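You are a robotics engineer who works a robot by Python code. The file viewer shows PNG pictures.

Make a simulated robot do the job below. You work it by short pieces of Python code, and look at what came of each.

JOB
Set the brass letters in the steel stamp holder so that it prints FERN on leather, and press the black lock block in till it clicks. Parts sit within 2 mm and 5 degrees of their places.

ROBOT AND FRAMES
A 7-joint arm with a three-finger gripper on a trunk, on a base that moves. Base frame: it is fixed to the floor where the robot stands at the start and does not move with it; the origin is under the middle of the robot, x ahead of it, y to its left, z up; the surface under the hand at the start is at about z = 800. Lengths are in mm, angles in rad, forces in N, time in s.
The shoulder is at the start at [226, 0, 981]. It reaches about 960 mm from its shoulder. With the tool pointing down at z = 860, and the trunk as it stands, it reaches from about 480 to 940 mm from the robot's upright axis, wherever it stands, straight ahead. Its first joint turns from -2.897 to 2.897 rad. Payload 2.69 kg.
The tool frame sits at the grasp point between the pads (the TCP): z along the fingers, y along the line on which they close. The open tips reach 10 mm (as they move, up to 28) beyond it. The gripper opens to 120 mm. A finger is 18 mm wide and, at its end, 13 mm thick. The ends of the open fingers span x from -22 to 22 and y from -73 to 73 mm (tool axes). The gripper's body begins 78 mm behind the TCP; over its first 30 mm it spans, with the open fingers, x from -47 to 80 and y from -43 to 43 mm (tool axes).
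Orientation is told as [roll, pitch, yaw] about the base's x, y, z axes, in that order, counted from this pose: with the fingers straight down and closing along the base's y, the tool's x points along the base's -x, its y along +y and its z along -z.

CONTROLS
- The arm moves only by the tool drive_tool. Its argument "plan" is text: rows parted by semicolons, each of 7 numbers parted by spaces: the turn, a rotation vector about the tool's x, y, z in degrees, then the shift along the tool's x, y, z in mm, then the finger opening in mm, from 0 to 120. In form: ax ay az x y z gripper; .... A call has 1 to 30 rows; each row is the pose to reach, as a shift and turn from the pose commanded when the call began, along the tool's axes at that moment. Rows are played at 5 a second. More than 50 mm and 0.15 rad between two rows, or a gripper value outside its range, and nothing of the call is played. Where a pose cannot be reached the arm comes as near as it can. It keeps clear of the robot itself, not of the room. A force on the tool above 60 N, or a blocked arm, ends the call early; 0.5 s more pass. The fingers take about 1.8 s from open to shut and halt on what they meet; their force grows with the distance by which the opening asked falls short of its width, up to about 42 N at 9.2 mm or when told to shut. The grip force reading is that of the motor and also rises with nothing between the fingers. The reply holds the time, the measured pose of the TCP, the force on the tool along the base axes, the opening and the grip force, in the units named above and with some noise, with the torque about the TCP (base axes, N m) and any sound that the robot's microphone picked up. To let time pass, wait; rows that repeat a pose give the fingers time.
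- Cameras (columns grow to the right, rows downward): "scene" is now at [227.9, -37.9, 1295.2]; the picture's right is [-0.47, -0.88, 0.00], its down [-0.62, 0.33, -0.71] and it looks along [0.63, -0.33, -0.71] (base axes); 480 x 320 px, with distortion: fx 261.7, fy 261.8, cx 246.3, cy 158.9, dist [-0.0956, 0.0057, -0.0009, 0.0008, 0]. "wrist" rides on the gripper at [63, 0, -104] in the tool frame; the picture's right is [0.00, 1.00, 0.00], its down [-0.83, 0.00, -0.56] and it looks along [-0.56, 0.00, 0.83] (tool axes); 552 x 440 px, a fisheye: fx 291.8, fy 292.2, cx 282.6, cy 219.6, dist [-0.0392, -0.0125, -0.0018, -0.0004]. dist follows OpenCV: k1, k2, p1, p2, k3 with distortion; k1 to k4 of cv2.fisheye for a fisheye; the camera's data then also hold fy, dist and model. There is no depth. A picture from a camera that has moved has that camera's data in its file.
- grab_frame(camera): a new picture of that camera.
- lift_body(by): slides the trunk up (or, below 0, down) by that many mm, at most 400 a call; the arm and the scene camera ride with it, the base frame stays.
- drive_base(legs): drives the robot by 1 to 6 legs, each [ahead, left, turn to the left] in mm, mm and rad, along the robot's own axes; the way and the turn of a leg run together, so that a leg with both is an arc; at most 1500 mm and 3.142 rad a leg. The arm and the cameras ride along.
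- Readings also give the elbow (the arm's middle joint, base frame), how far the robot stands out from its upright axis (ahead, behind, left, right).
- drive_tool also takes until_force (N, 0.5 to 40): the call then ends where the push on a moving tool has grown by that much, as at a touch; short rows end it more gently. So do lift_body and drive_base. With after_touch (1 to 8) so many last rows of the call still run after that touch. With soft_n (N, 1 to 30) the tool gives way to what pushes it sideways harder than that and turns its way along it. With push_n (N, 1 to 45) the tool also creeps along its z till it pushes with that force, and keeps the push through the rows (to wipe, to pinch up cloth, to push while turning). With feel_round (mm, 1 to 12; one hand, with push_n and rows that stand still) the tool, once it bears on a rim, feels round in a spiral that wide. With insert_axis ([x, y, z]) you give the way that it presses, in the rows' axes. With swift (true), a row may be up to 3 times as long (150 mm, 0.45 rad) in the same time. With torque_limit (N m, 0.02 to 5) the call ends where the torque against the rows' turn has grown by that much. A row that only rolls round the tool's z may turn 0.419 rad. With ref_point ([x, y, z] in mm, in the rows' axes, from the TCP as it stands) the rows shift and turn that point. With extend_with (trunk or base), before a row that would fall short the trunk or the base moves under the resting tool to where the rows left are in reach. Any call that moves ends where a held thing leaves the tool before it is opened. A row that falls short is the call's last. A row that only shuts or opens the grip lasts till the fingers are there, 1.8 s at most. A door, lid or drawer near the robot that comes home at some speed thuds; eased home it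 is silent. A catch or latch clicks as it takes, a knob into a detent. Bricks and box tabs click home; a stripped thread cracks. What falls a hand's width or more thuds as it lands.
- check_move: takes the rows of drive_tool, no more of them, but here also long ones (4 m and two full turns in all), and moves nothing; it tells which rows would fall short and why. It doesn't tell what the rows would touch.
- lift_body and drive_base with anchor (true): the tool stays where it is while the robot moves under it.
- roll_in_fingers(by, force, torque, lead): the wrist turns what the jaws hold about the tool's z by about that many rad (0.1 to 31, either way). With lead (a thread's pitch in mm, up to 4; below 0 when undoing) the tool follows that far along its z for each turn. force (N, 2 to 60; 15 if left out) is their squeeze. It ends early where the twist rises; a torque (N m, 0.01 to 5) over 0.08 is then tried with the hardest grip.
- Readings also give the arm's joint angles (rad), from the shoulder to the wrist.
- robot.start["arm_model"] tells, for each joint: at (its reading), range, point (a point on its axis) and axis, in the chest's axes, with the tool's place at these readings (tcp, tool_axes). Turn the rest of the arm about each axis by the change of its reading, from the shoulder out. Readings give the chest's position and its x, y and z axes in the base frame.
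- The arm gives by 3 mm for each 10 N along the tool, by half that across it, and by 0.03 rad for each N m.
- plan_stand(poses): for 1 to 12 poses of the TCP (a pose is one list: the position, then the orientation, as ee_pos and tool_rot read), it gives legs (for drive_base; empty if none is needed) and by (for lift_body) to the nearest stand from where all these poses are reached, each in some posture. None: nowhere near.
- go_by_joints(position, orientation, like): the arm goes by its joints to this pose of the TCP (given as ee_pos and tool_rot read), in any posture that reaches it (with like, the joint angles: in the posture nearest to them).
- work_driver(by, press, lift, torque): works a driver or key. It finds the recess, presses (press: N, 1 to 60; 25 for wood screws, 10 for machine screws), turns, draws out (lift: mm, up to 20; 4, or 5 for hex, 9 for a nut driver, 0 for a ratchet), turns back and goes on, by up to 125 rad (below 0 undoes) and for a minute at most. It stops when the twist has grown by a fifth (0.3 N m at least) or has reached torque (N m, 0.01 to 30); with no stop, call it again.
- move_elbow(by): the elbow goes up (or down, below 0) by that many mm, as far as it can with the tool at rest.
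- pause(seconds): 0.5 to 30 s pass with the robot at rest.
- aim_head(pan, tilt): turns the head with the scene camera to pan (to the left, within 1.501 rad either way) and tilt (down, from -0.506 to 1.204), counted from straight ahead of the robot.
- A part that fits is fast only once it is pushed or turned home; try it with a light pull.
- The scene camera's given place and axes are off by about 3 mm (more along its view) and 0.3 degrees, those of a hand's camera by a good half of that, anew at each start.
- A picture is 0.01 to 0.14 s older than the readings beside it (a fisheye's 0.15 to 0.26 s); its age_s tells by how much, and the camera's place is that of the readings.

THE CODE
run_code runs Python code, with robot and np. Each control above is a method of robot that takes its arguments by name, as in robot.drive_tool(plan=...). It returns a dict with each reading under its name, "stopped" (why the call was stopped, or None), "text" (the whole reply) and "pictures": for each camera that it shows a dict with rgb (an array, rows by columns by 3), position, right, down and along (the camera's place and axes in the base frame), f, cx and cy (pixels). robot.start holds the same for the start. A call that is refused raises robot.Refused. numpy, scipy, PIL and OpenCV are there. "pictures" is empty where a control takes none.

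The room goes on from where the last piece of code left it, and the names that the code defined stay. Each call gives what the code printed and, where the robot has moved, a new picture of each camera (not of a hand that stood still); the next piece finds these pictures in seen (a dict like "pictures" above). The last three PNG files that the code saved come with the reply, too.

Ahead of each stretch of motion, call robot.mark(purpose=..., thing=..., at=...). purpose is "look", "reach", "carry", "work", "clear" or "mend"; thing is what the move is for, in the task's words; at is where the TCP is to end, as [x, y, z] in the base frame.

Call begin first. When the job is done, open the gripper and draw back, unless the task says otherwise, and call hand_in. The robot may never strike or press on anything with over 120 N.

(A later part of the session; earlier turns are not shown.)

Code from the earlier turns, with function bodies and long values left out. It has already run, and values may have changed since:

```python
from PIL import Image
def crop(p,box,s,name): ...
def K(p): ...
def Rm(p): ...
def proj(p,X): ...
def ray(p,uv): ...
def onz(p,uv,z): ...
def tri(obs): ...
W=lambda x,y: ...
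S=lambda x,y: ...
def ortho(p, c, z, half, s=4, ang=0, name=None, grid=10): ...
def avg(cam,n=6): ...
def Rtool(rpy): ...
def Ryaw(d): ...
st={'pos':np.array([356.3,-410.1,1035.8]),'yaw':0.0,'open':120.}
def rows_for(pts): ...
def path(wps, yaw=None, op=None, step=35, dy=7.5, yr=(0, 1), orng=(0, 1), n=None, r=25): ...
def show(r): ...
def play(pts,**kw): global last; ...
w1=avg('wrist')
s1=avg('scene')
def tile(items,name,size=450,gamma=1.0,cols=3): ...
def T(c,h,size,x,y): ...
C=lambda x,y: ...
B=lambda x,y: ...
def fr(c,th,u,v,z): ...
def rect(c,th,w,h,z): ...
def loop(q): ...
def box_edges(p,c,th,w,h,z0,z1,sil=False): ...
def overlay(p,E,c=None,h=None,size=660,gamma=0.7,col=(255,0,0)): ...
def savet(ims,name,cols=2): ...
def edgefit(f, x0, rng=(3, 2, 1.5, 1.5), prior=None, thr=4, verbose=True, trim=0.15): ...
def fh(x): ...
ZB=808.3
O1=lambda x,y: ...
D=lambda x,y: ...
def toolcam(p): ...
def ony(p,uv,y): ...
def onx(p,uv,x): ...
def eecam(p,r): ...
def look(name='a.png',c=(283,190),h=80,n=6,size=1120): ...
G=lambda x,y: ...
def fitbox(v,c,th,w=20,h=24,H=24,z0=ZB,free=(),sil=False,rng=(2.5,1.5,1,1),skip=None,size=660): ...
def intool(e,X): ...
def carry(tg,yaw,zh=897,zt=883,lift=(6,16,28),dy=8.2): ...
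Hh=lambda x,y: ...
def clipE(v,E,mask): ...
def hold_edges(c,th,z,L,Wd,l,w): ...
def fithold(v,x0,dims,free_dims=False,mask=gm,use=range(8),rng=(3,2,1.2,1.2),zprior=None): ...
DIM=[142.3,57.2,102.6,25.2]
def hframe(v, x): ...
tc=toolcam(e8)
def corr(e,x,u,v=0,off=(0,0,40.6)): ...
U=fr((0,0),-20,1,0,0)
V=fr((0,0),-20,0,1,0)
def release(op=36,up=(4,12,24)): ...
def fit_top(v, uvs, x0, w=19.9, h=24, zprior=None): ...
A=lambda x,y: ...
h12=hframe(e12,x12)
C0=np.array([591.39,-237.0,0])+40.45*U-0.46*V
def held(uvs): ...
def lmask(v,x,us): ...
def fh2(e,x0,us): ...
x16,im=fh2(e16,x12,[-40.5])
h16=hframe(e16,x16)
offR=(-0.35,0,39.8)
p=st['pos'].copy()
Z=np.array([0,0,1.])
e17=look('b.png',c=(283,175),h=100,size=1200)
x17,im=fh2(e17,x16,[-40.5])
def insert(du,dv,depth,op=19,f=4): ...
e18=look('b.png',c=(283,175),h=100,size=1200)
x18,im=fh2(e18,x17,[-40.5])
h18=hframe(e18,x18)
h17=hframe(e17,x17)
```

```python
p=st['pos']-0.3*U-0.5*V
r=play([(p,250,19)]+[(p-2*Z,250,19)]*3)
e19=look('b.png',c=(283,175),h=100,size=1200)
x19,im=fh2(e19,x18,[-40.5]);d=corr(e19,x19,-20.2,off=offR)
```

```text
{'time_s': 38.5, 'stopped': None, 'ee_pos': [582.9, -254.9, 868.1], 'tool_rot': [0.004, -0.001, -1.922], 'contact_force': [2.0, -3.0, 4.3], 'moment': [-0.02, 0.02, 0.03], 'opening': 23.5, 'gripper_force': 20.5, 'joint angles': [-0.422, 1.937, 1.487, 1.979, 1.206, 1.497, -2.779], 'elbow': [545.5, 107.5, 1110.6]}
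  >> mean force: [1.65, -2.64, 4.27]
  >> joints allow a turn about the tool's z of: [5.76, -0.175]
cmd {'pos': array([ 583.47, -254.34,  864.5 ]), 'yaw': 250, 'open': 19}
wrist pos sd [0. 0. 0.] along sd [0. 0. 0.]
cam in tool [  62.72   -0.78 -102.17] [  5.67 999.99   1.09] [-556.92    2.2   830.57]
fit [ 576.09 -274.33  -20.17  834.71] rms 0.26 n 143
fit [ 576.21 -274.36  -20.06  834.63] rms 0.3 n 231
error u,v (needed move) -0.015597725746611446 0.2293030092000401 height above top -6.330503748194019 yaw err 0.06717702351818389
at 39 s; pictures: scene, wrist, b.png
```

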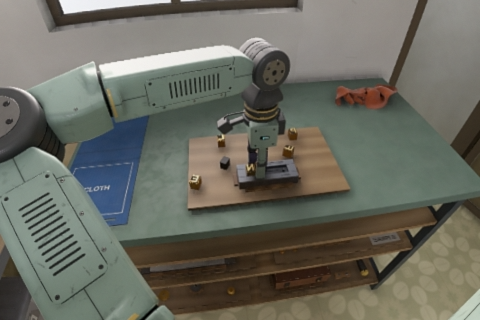

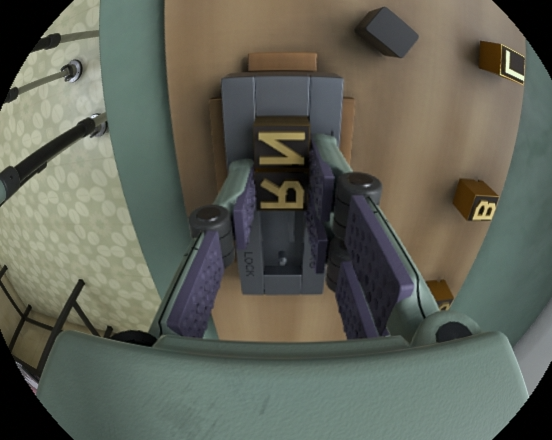

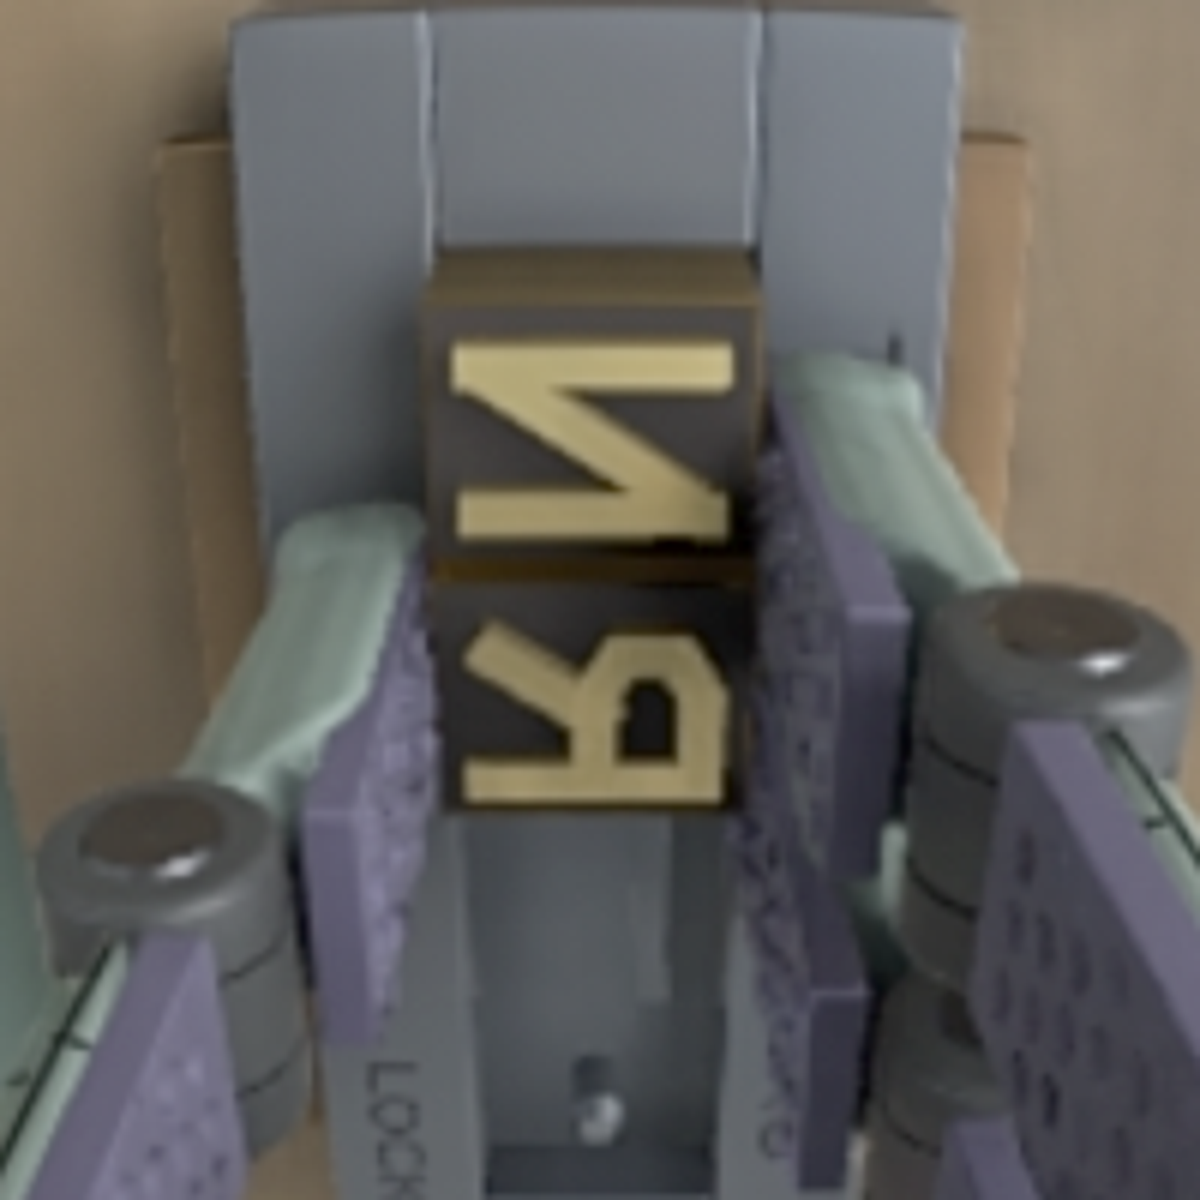

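```python
robot.mark(purpose='clear',thing='brass letter R',at=[583.5,-254.3,890])
r=play(release(up=(5,14,26)))
e20=look('a.png',c=(283,150),h=60,size=1200)
tile([(w1,(301,334),20)],'b.png',size=600,gamma=0.7)
im1=ortho(s1,(633,-116),840,30,10,0);im2=ortho(w1,(633,-116),ZB,30,10,0)
savet([np.array(Image.open('b.png')),im1,im2],'b.png',3)
```

```text
{'time_s': 40.6, 'stopped': None, 'ee_pos': [583.7, -253.8, 890.5], 'tool_rot': [0.004, -0.003, -1.922], 'contact_force': [0.3, -0.4, 0.1], 'moment': [-0.02, 0.01, -0.01], 'opening': 35.6, 'gripper_force': 0.0, 'joint angles': [-0.429, 1.965, 1.445, 1.955, 1.162, 1.531, -2.763], 'elbow': [541.1, 107.7, 1127.8]}
  >> joints allow a turn about the tool's z of: [5.76, -0.349]
cmd {'pos': array([ 583.47, -254.34,  890.5 ]), 'yaw': 250, 'open': 36}
wrist pos sd [0. 0. 0.] along sd [0. 0. 0.]
cam in tool [  62.39   -1.69 -103.6 ] [   5.66 1000.     -0.82] [-556.03    3.86  831.09]
at 41 s; pictures: scene, wrist, a.png, b.png
```

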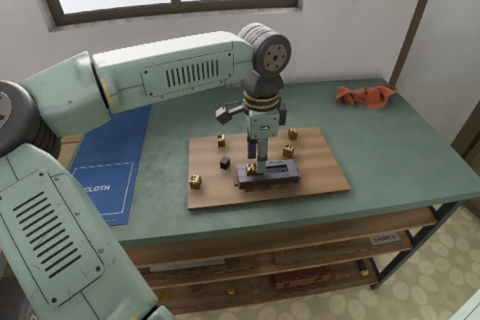

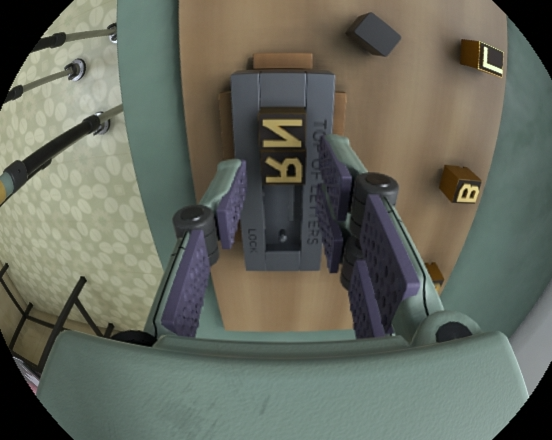

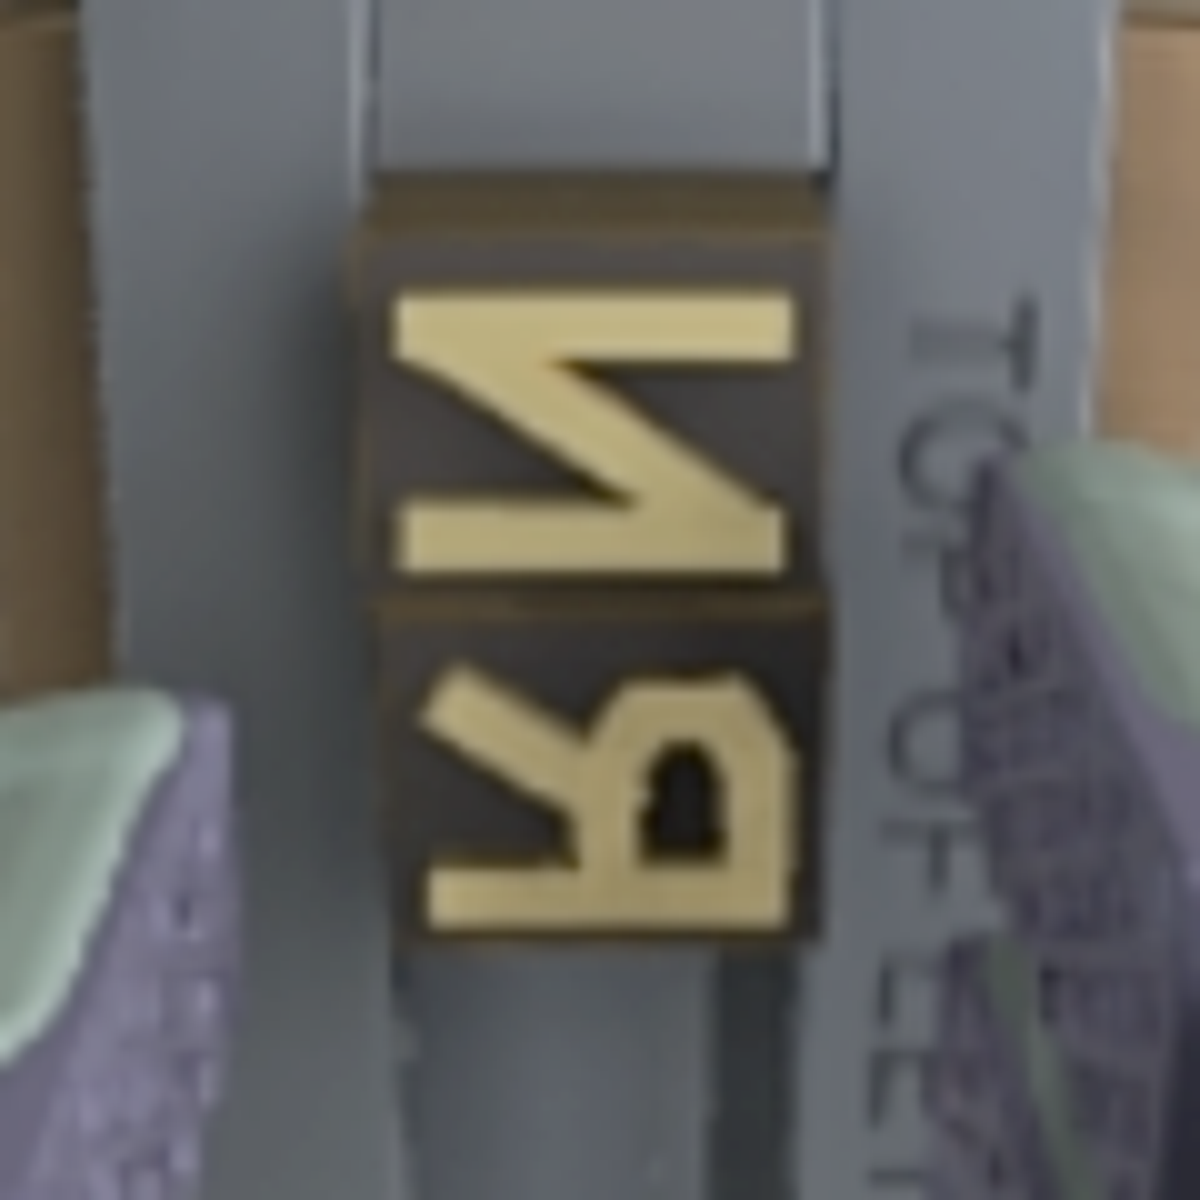

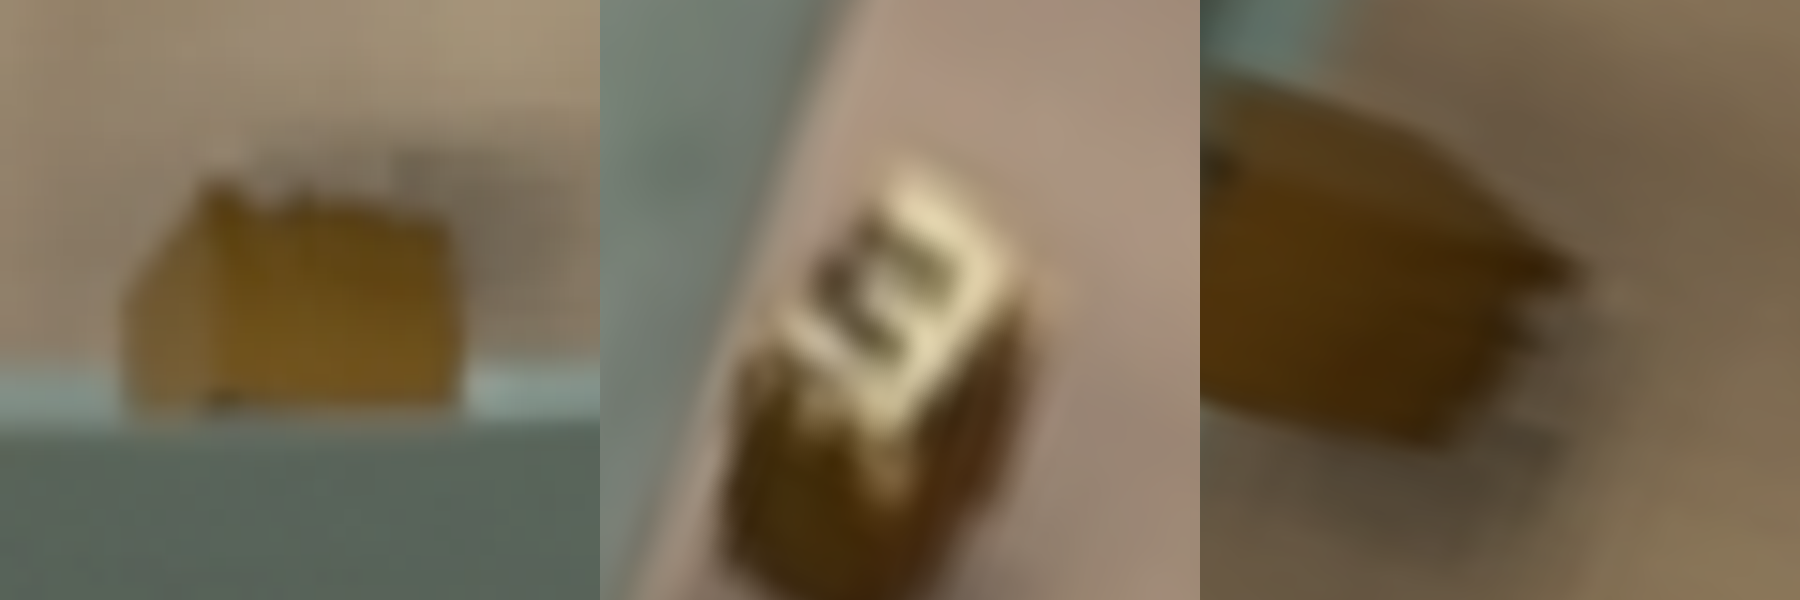

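```python
x20,_=fh2(e20,x19,[-41,-20]);h20=hframe(e20,x20)
J=lambda x,y:T((283,150),60,1200,x,y)
fit_top(h20,[J(352,234),J(838,234),J(824,594),J(362,594)],[-40,0,90,17],zprior=17.7)
fit_top(h20,[J(375,612),J(836,612),J(822,949),J(388,949)],[-20,0,90,17],zprior=17.7)
cE=np.array([633.5,-110.5])
pts=path([st['pos']+[6,20,4],(*cE,894),(*cE,873)],yaw=232,op=38,step=28,r=18);pts+=[pts[-1]]*2
c=robot.check_move(plan=rows_for(pts+[((*cE,848),232,38)]))['text'];print(c)
if 'every row is in reach' in c:
    robot.mark(purpose='reach',thing='brass letter E',at=[*map(float,cE),849])
    r=play(pts);e21=look('b.png')
```

```text
fit [ 577.05 -273.86  -20.18  832.29] rms 0.23 n 133
fit [ 577.15 -273.9   -20.08  832.22] rms 0.26 n 202
top fit [-42.02  -0.4   89.76  17.8 ] rms 0.23
top fit [-21.34   0.17  89.9   18.09] rms 0.08
every row is in reach
{'time_s': 42.8, 'stopped': None, 'ee_pos': [633.2, -109.1, 871.7], 'tool_rot': [0.0, 0.001, -2.235], 'contact_force': [-0.4, -1.0, -0.2], 'moment': [-0.02, -0.01, 0.01], 'opening': 38.7, 'gripper_force': 0.1, 'joint angles': [-0.792, 1.836, 1.393, 2.026, 1.255, 1.609, -2.168], 'elbow': [493.1, 221.6, 1082.8]}
  >> mean force: [-0.13, -0.24, -0.52]
  >> joints allow a turn about the tool's z of: [5.236, -0.873]
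cmd {'pos': array([ 633.5, -110.5,  873. ]), 'yaw': np.float64(232.0), 'open': np.float64(38.0)}
wrist pos sd [0. 0. 0.] along sd [0. 0. 0.]
cam in tool [  62.55   -0.37 -105.24] [   4.   1000.03   -1.  ] [-556.75    3.03  830.64]
at 43 s; pictures: scene, wrist, b.png
```

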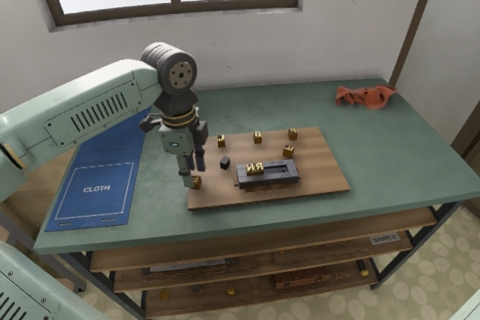

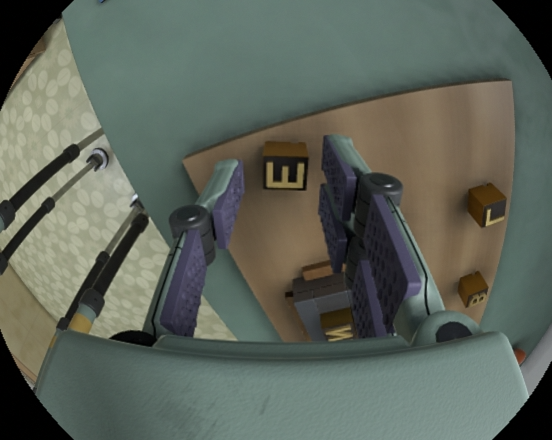

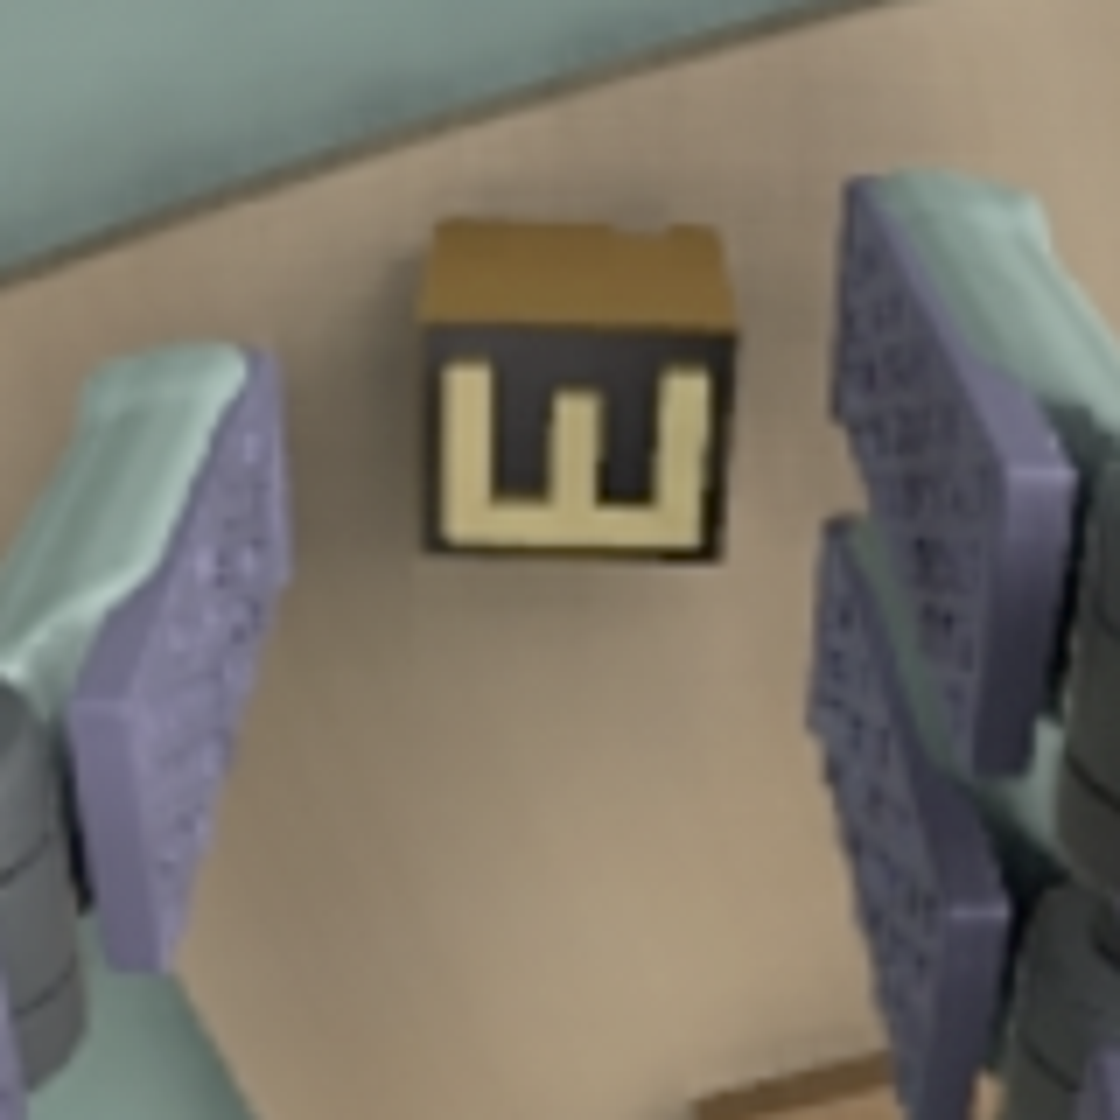

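```python
def descend(e,x,top=15.0,op=36,xoff=0):
    print(intool(e,[x[0],x[1],x[3]]))
    p=st['pos']+np.r_[x[:2]-e['ee'][:2],0]-xoff*e['R'][:,0];zt=st['pos'][2]+(x[3]+top-e['ee'][2])
    y=st['yaw']+(x[2]-90-np.degrees(e['rot'][2])+180)%360-180;print(p,zt,y)
    z0=st['pos'][2]
    return play([((*p[:2],z0+(zt-z0)*f),y,op) for f in(.14,.38,.63,.84,1,1)],until_force=5)
xE=fit_top(e21,[G(418,322),G(742,332),G(723,565),G(421,554)],[*cE,-38,833],zprior=833.0)
r=descend(e21,xE);e22=look('b.png')
```

```text
top fit [ 633.22 -111.87  -39.89  832.87] rms 0.17
[[-2.2   1.72 38.83]]
[ 633.52 -113.27  873.  ] 849.1682119403077 230.1635136301354
{'time_s': 44.3, 'stopped': None, 'ee_pos': [634.5, -112.8, 849.4], 'tool_rot': [-0.001, -0.001, -2.264], 'contact_force': [0.5, 0.6, -0.5], 'moment': [0.02, -0.04, -0.01], 'opening': 35.7, 'gripper_force': 0.0, 'joint angles': [-0.785, 1.812, 1.438, 2.046, 1.297, 1.578, -2.155], 'elbow': [497.8, 220.3, 1071.0]}
  >> joints allow a turn about the tool's z of: [5.061, -0.873]
cmd {'pos': array([ 633.52, -113.27,  849.17]), 'yaw': np.float64(230.1635136301354), 'open': 36}
wrist pos sd [0. 0. 0.] along sd [0. 0. 0.]
cam in tool [  61.13   -2.61 -104.36] [  2.85 999.97  -0.3 ] [-554.      1.8   832.45]
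at 44 s; pictures: scene, wrist, b.png
```

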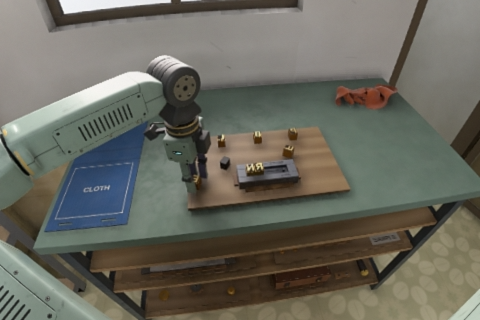

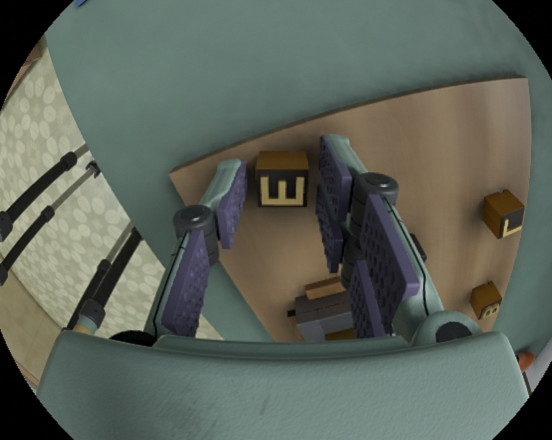

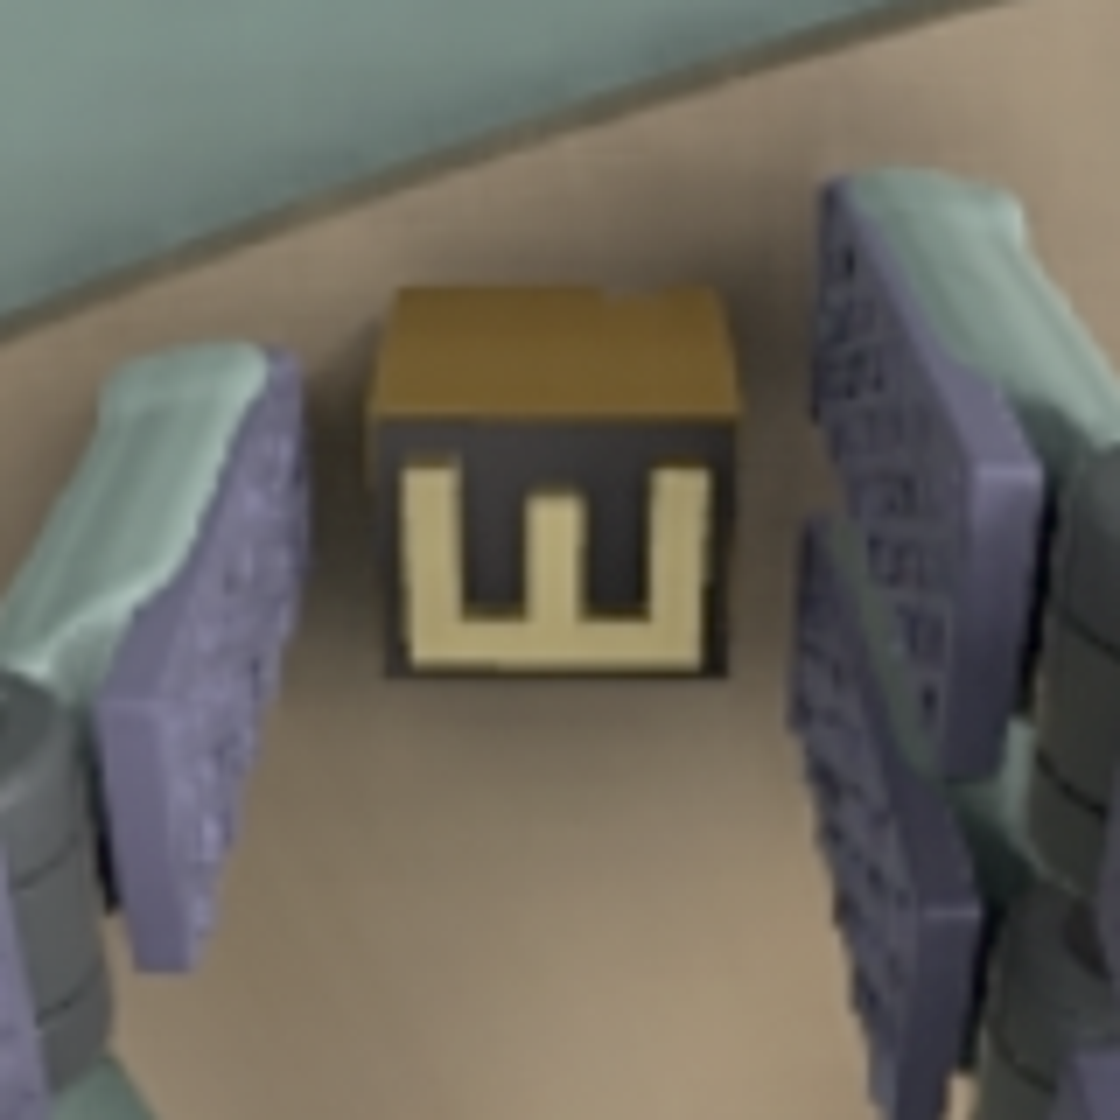

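```python
r=play([(st['pos'],st['yaw'],19)]*2)
e23=look('a.png')
assert 22<r['opening']<26
tg=C0+3.0*U+1.1*V
pts=carry(tg,250,zh=909,zt=885,lift=(6,18,34))
c=robot.check_move(plan=rows_for(pts))['text'];print(c)
if 'every row is in reach' in c:
    robot.mark(purpose='carry',thing='brass letter E',at=[float(C0[0]),float(C0[1]),866])
    r=play(pts);e24=look('b.png',c=(283,175),h=100,size=1200)
```

```text
{'time_s': 45.2, 'stopped': None, 'ee_pos': [634.6, -112.9, 849.2], 'tool_rot': [-0.001, -0.001, -2.264], 'contact_force': [0.2, -0.4, 1.2], 'moment': [-0.01, -0.01, 0.0], 'opening': 24.2, 'gripper_force': 20.6, 'joint angles': [-0.785, 1.81, 1.438, 2.046, 1.297, 1.578, -2.155], 'elbow': [497.8, 220.3, 1071.0]}
  >> mean force: [-0.19, -0.07, 0.25]
  >> joints allow a turn about the tool's z of: [5.061, -0.873]
cmd {'pos': array([ 633.52, -113.27,  849.17]), 'yaw': np.float64(230.1635136301354), 'open': 19}
wrist pos sd [0. 0. 0.] along sd [0. 0. 0.]
cam in tool [  61.13   -2.61 -104.46] [  2.84 999.97  -0.5 ] [-554.02    1.94  832.45]
every row is in reach
{'time_s': 48.3, 'stopped': None, 'ee_pos': [578.2, -275.4, 885.4], 'tool_rot': [-0.002, 0.003, -1.921], 'contact_force': [-0.2, 0.2, -0.3], 'moment': [0.01, 0.0, -0.02], 'opening': 24.2, 'gripper_force': 20.9, 'joint angles': [-0.354, 1.918, 1.44, 1.925, 1.199, 1.569, -2.815], 'elbow': [552.3, 82.5, 1108.3]}
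  >> mean force: [0.21, -0.25, -1.27]
  >> joints allow a turn about the tool's z of: [5.934, -0.175]
cmd {'pos': array([ 577.13, -278.05,  885.  ]), 'yaw': np.float64(250.0), 'open': np.float64(19.0)}
wrist pos sd [0. 0. 0.] along sd [0. 0. 0.]
cam in tool [  62.21   -0.67 -103.71] [  4.98 999.99   0.41] [-556.29    2.3   830.93]
at 48 s; pictures: scene, wrist, a.png, b.png
```

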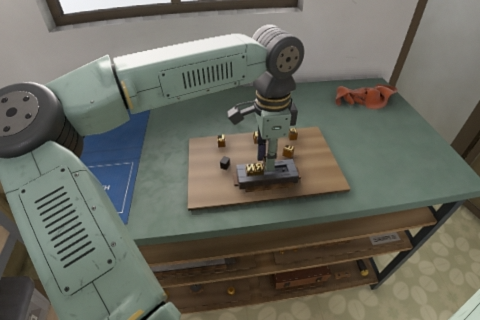

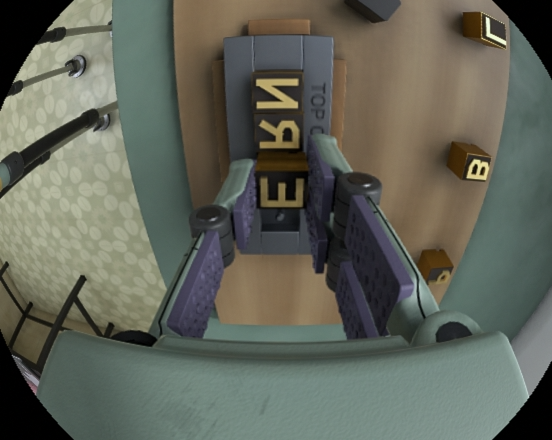

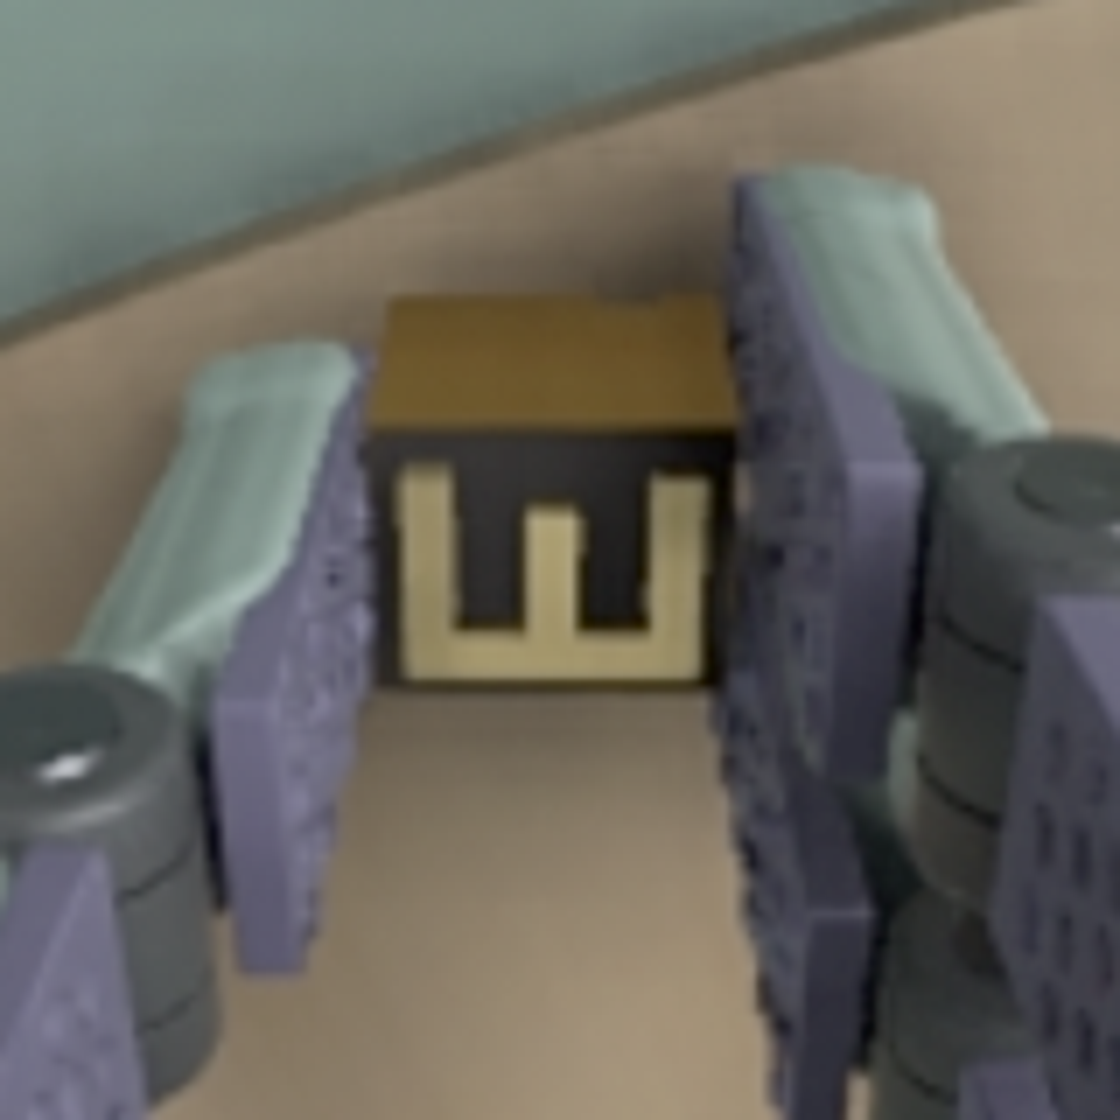

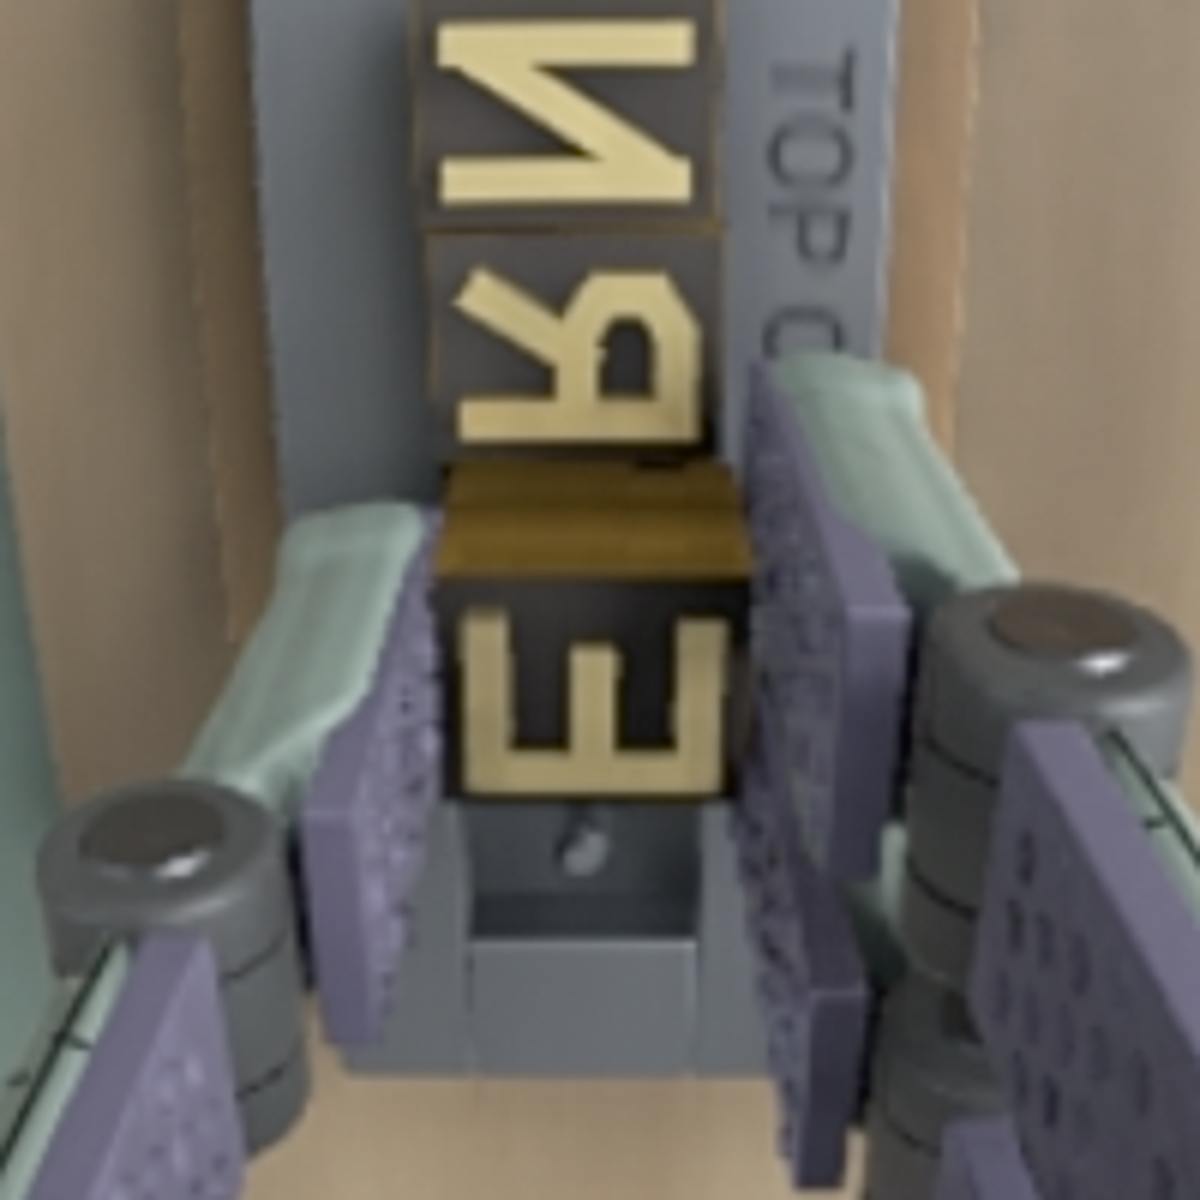

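```python
def fh2(e,x0,us):
    x,_=fithold(e,x0,DIM,use=(0,1,2,3),rng=(5,3,2))
    return fithold(e,x,DIM,mask=lmask(e,x,us),use=(0,1,2,3,4,5,6),rng=(1.5,1.2,1.2))
x24,im=fh2(e24,x20,[-41,-20]);savet([im],'a.png');h24=hframe(e24,x24)
hE=held([A(434,577),A(753,579),A(741,806),A(443,804)])
print(onz(tc,[A(455,462),A(731,462)],hE[2]+25))
fit_top(h24,[A(424,231),A(727,231),A(718,460),A(431,460)],[-20,0,90,17])
print('R near edge',tri([(h24,A(575.5,229)),(h20,J(605.5,610))]))
print('N glyph a',tri([(h24,A(566,21)),(h20,J(594,295))]))
print('N glyph b',tri([(h24,A(566,203)),(h20,J(594,571))]))
print('R glyph b',tri([(h24,A(578,440)),(h20,J(607,927))]))
offE=(hE[0],0,hE[2]+25)
d=corr(e24,x24,-0.2,off=offE)
```

```text
fit [ 576.79 -273.86  -19.99  832.78] rms 0.32 n 120
fit [ 577.01 -273.97  -19.68  832.62] rms 0.25 n 166
held [-0.51 -0.07 15.9   0.45] 0.1
[[  9.57 -12.24  40.9 ]
 [  9.55  11.99  40.9 ]]
top fit [-21.48   0.13  89.3   19.08] rms 0.09
R near edge (array([-31.01,   0.23,  17.2 ]), [array([-0.1,  0. ]), array([ 0.1, -0. ])])
N glyph a (array([-48.53,  -0.33,  18.04]), [array([-0.1,  0. ]), array([ 0.1, -0. ])])
N glyph b (array([-33.28,  -0.44,  17.42]), [array([ 0., -0.]), array([-0.,  0.])])
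R glyph b (array([-13.37,   0.28,  19.45]), [array([-0.1,  0. ]), array([ 0.1, -0. ])])
error u,v (needed move) -1.5311579668461348 -1.5221268609957566 height above top 11.886668384087102 yaw err 0.3812065341477364
at 48 s; pictures: a.png
```

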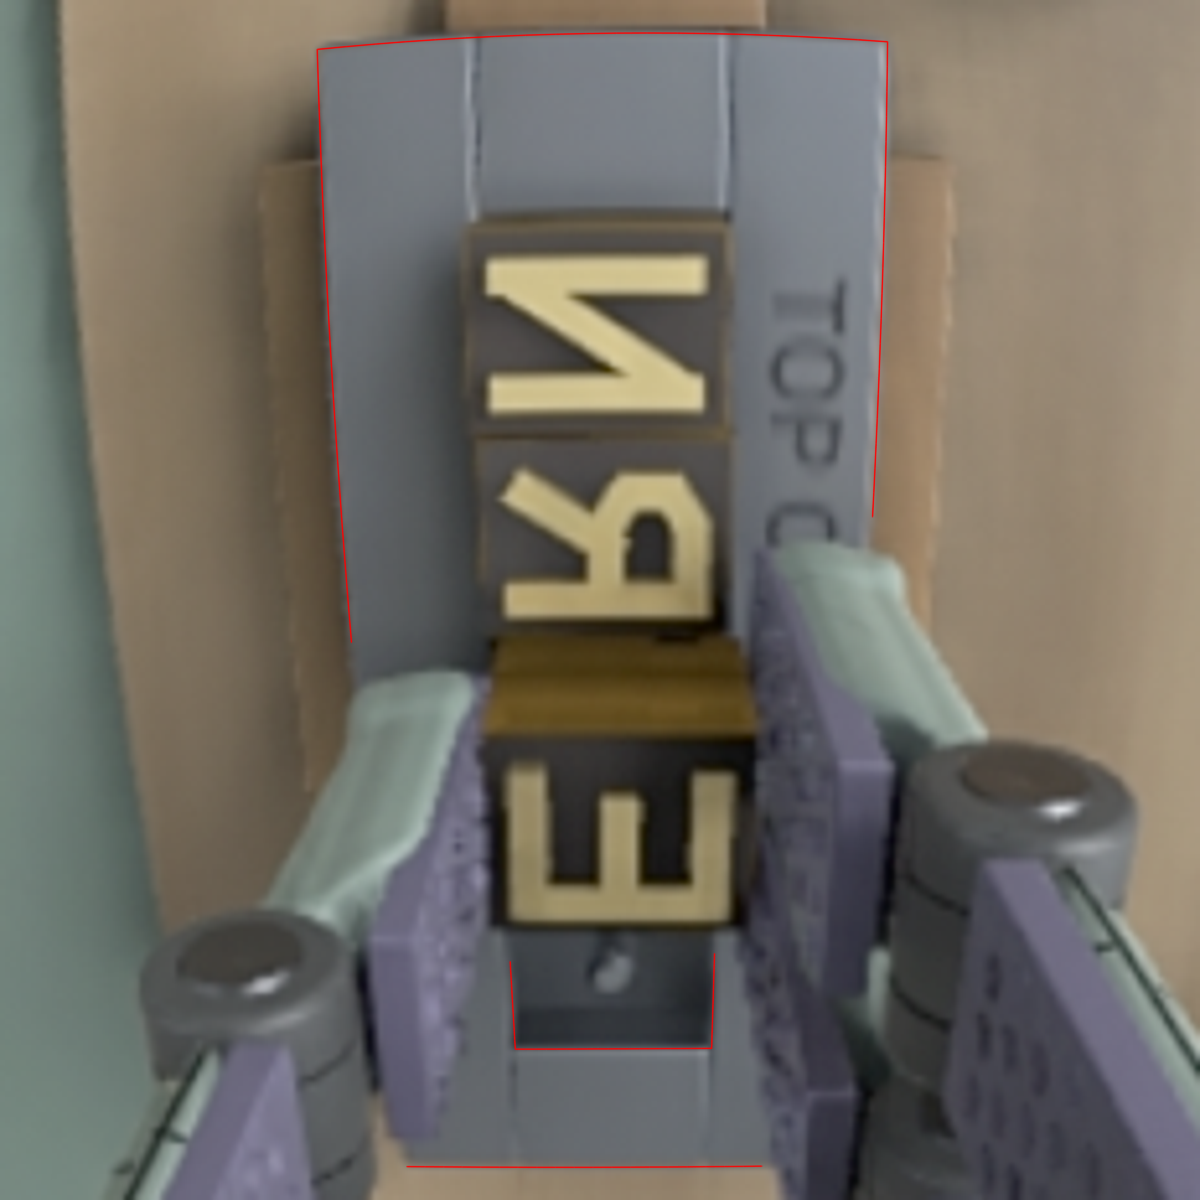

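```python
def mouth(du,dv,dz,op=19):
    p=st['pos'].copy()
    return play([(p+du*a*U+dv*b*V+dz*c*Z,250,op) for a,b,c in[(.5,.1,.4),(.9,.15,.78),(1,.2,1),(1,1,1),(1,1,1),(1,1,1)]],until_force=4)
r=mouth(-1.6,-1.35,-8.7)
e25=look('b.png',c=(283,175),h=100,size=1200)
x25,im=fh2(e25,x24,[-41,-20]);d=corr(e25,x25,-0.2,off=offE)
```

```text
{'time_s': 49.7, 'stopped': None, 'ee_pos': [578.2, -276.8, 874.7], 'tool_rot': [-0.002, 0.003, -1.922], 'contact_force': [-1.0, -0.4, -1.0], 'moment': [0.0, -0.03, 0.02], 'opening': 24.2, 'gripper_force': 20.3, 'joint angles': [-0.354, 1.909, 1.457, 1.939, 1.213, 1.555, -2.82], 'elbow': [555.9, 84.5, 1107.5]}
  >> mean force: [-0.02, -0.09, -0.76]
  >> joints allow a turn about the tool's z of: [5.934, -0.175]
cmd {'pos': array([ 576.41, -276.08,  876.3 ]), 'yaw': 250, 'open': 19}
wrist pos sd [0. 0. 0.] along sd [0. 0. 0.]
cam in tool [  63.31   -2.1  -105.61] [   4.72 1000.02    0.11] [-555.57    2.49  831.43]
fit [ 578.11 -275.34  -20.32  831.99] rms 0.29 n 120
fit [ 578.33 -275.43  -20.02  831.81] rms 0.3 n 183
error u,v (needed move) -1.9161647560511073 -0.2629858957207285 height above top 1.996635600778518 yaw err 0.09940580082707129
at 50 s; pictures: scene, wrist, b.png
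```

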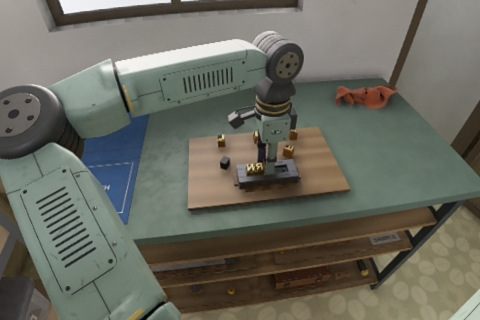

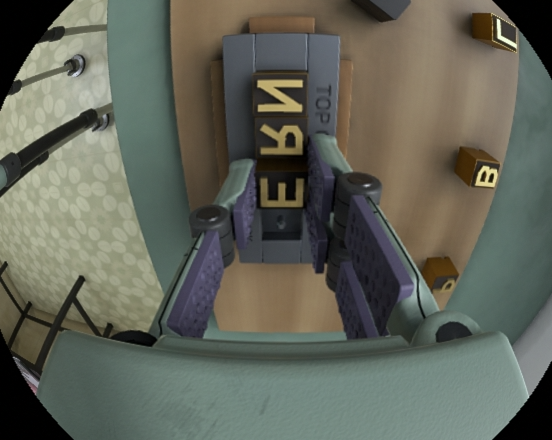

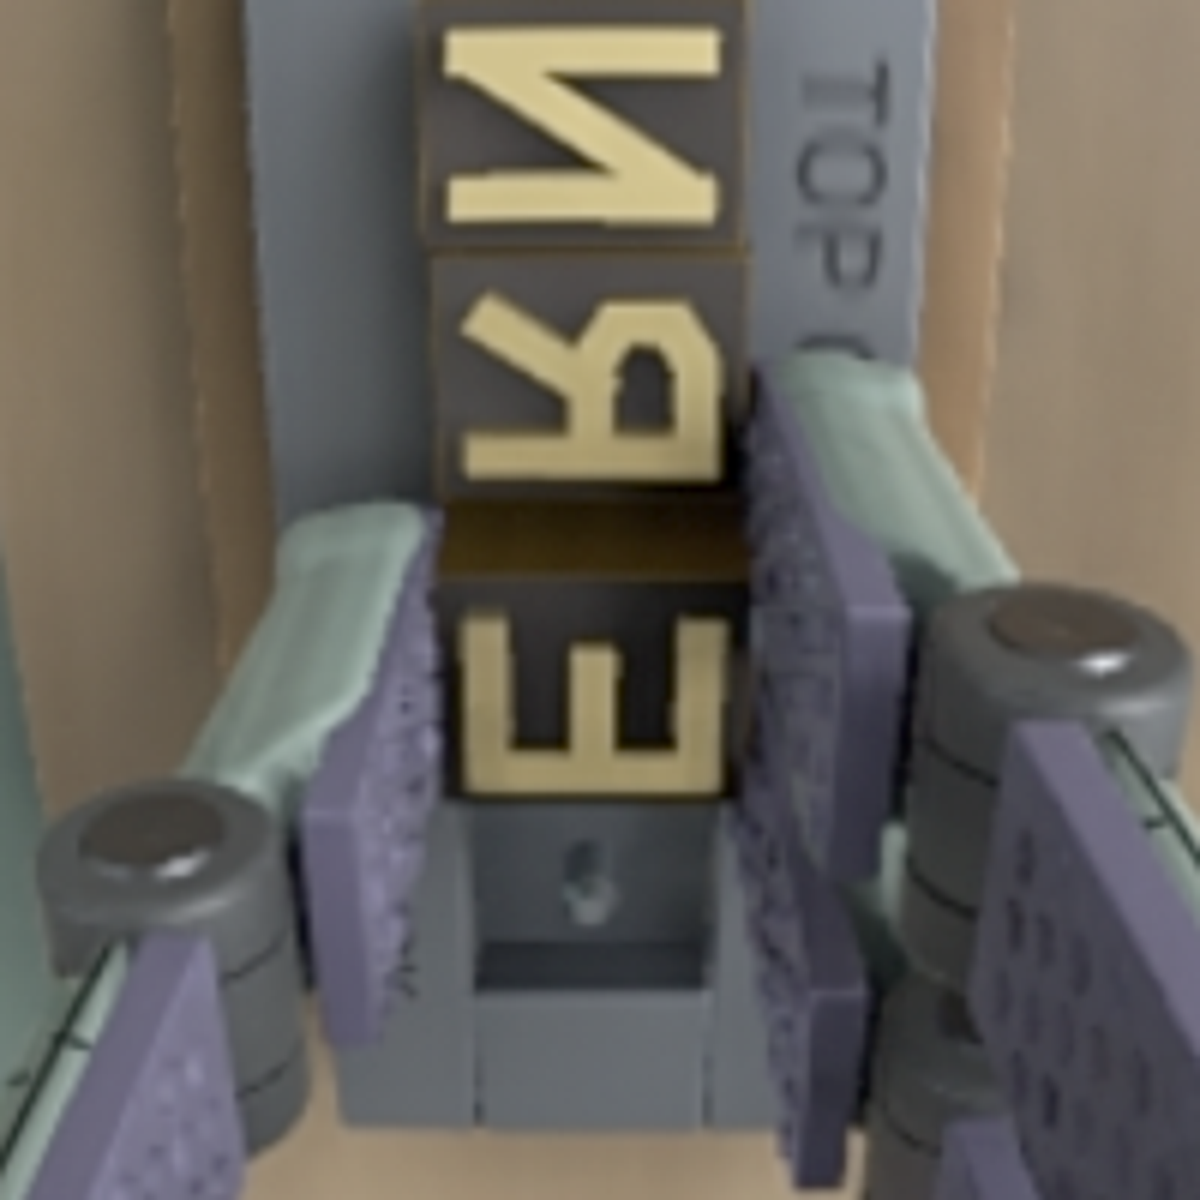

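```python
r=insert(-1.8,-0.15,9.0)
e26=look('b.png',c=(283,175),h=100,size=1200)
x26,im=fh2(e26,x25,[-41,-20]);d=corr(e26,x26,-0.2,off=offE)
```

```text
{'time_s': 51.8, 'stopped': "stopped in row 7: the force on the tool changed by as much as was asked; the commanded pose now lies on the row's line, as far along as the tool got", 'ee_pos': [577.1, -274.8, 866.3], 'tool_rot': [-0.002, 0.003, -1.922], 'contact_force': [1.0, -0.8, -0.9], 'moment': [-0.06, -0.01, -0.03], 'opening': 24.2, 'gripper_force': 20.7, 'joint angles': [-0.358, 1.901, 1.471, 1.95, 1.227, 1.539, -2.824], 'elbow': [557.9, 85.8, 1102.1]}
  >> joints allow a turn about the tool's z of: [5.76, -0.175]
  >> stopped in row 7: the force on the tool changed by as much as was asked; the commanded pose now lies on the row's line, as far along as the tool got
wrist pos sd [0. 0. 0.] along sd [0. 0. 0.]
cam in tool [  62.28   -1.72 -104.21] [  8.01 999.98  -0.58] [-557.02    4.93  830.52]
fit [ 577.49 -274.27  -20.18  832.56] rms 0.25 n 132
fit [ 577.51 -274.28  -20.14  832.61] rms 0.25 n 196
error u,v (needed move) -1.2122601473690766 0.2878657584272654 height above top -7.207846867440367 yaw err -0.02239036155492613
at 52 s; pictures: scene, wrist, b.png
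```

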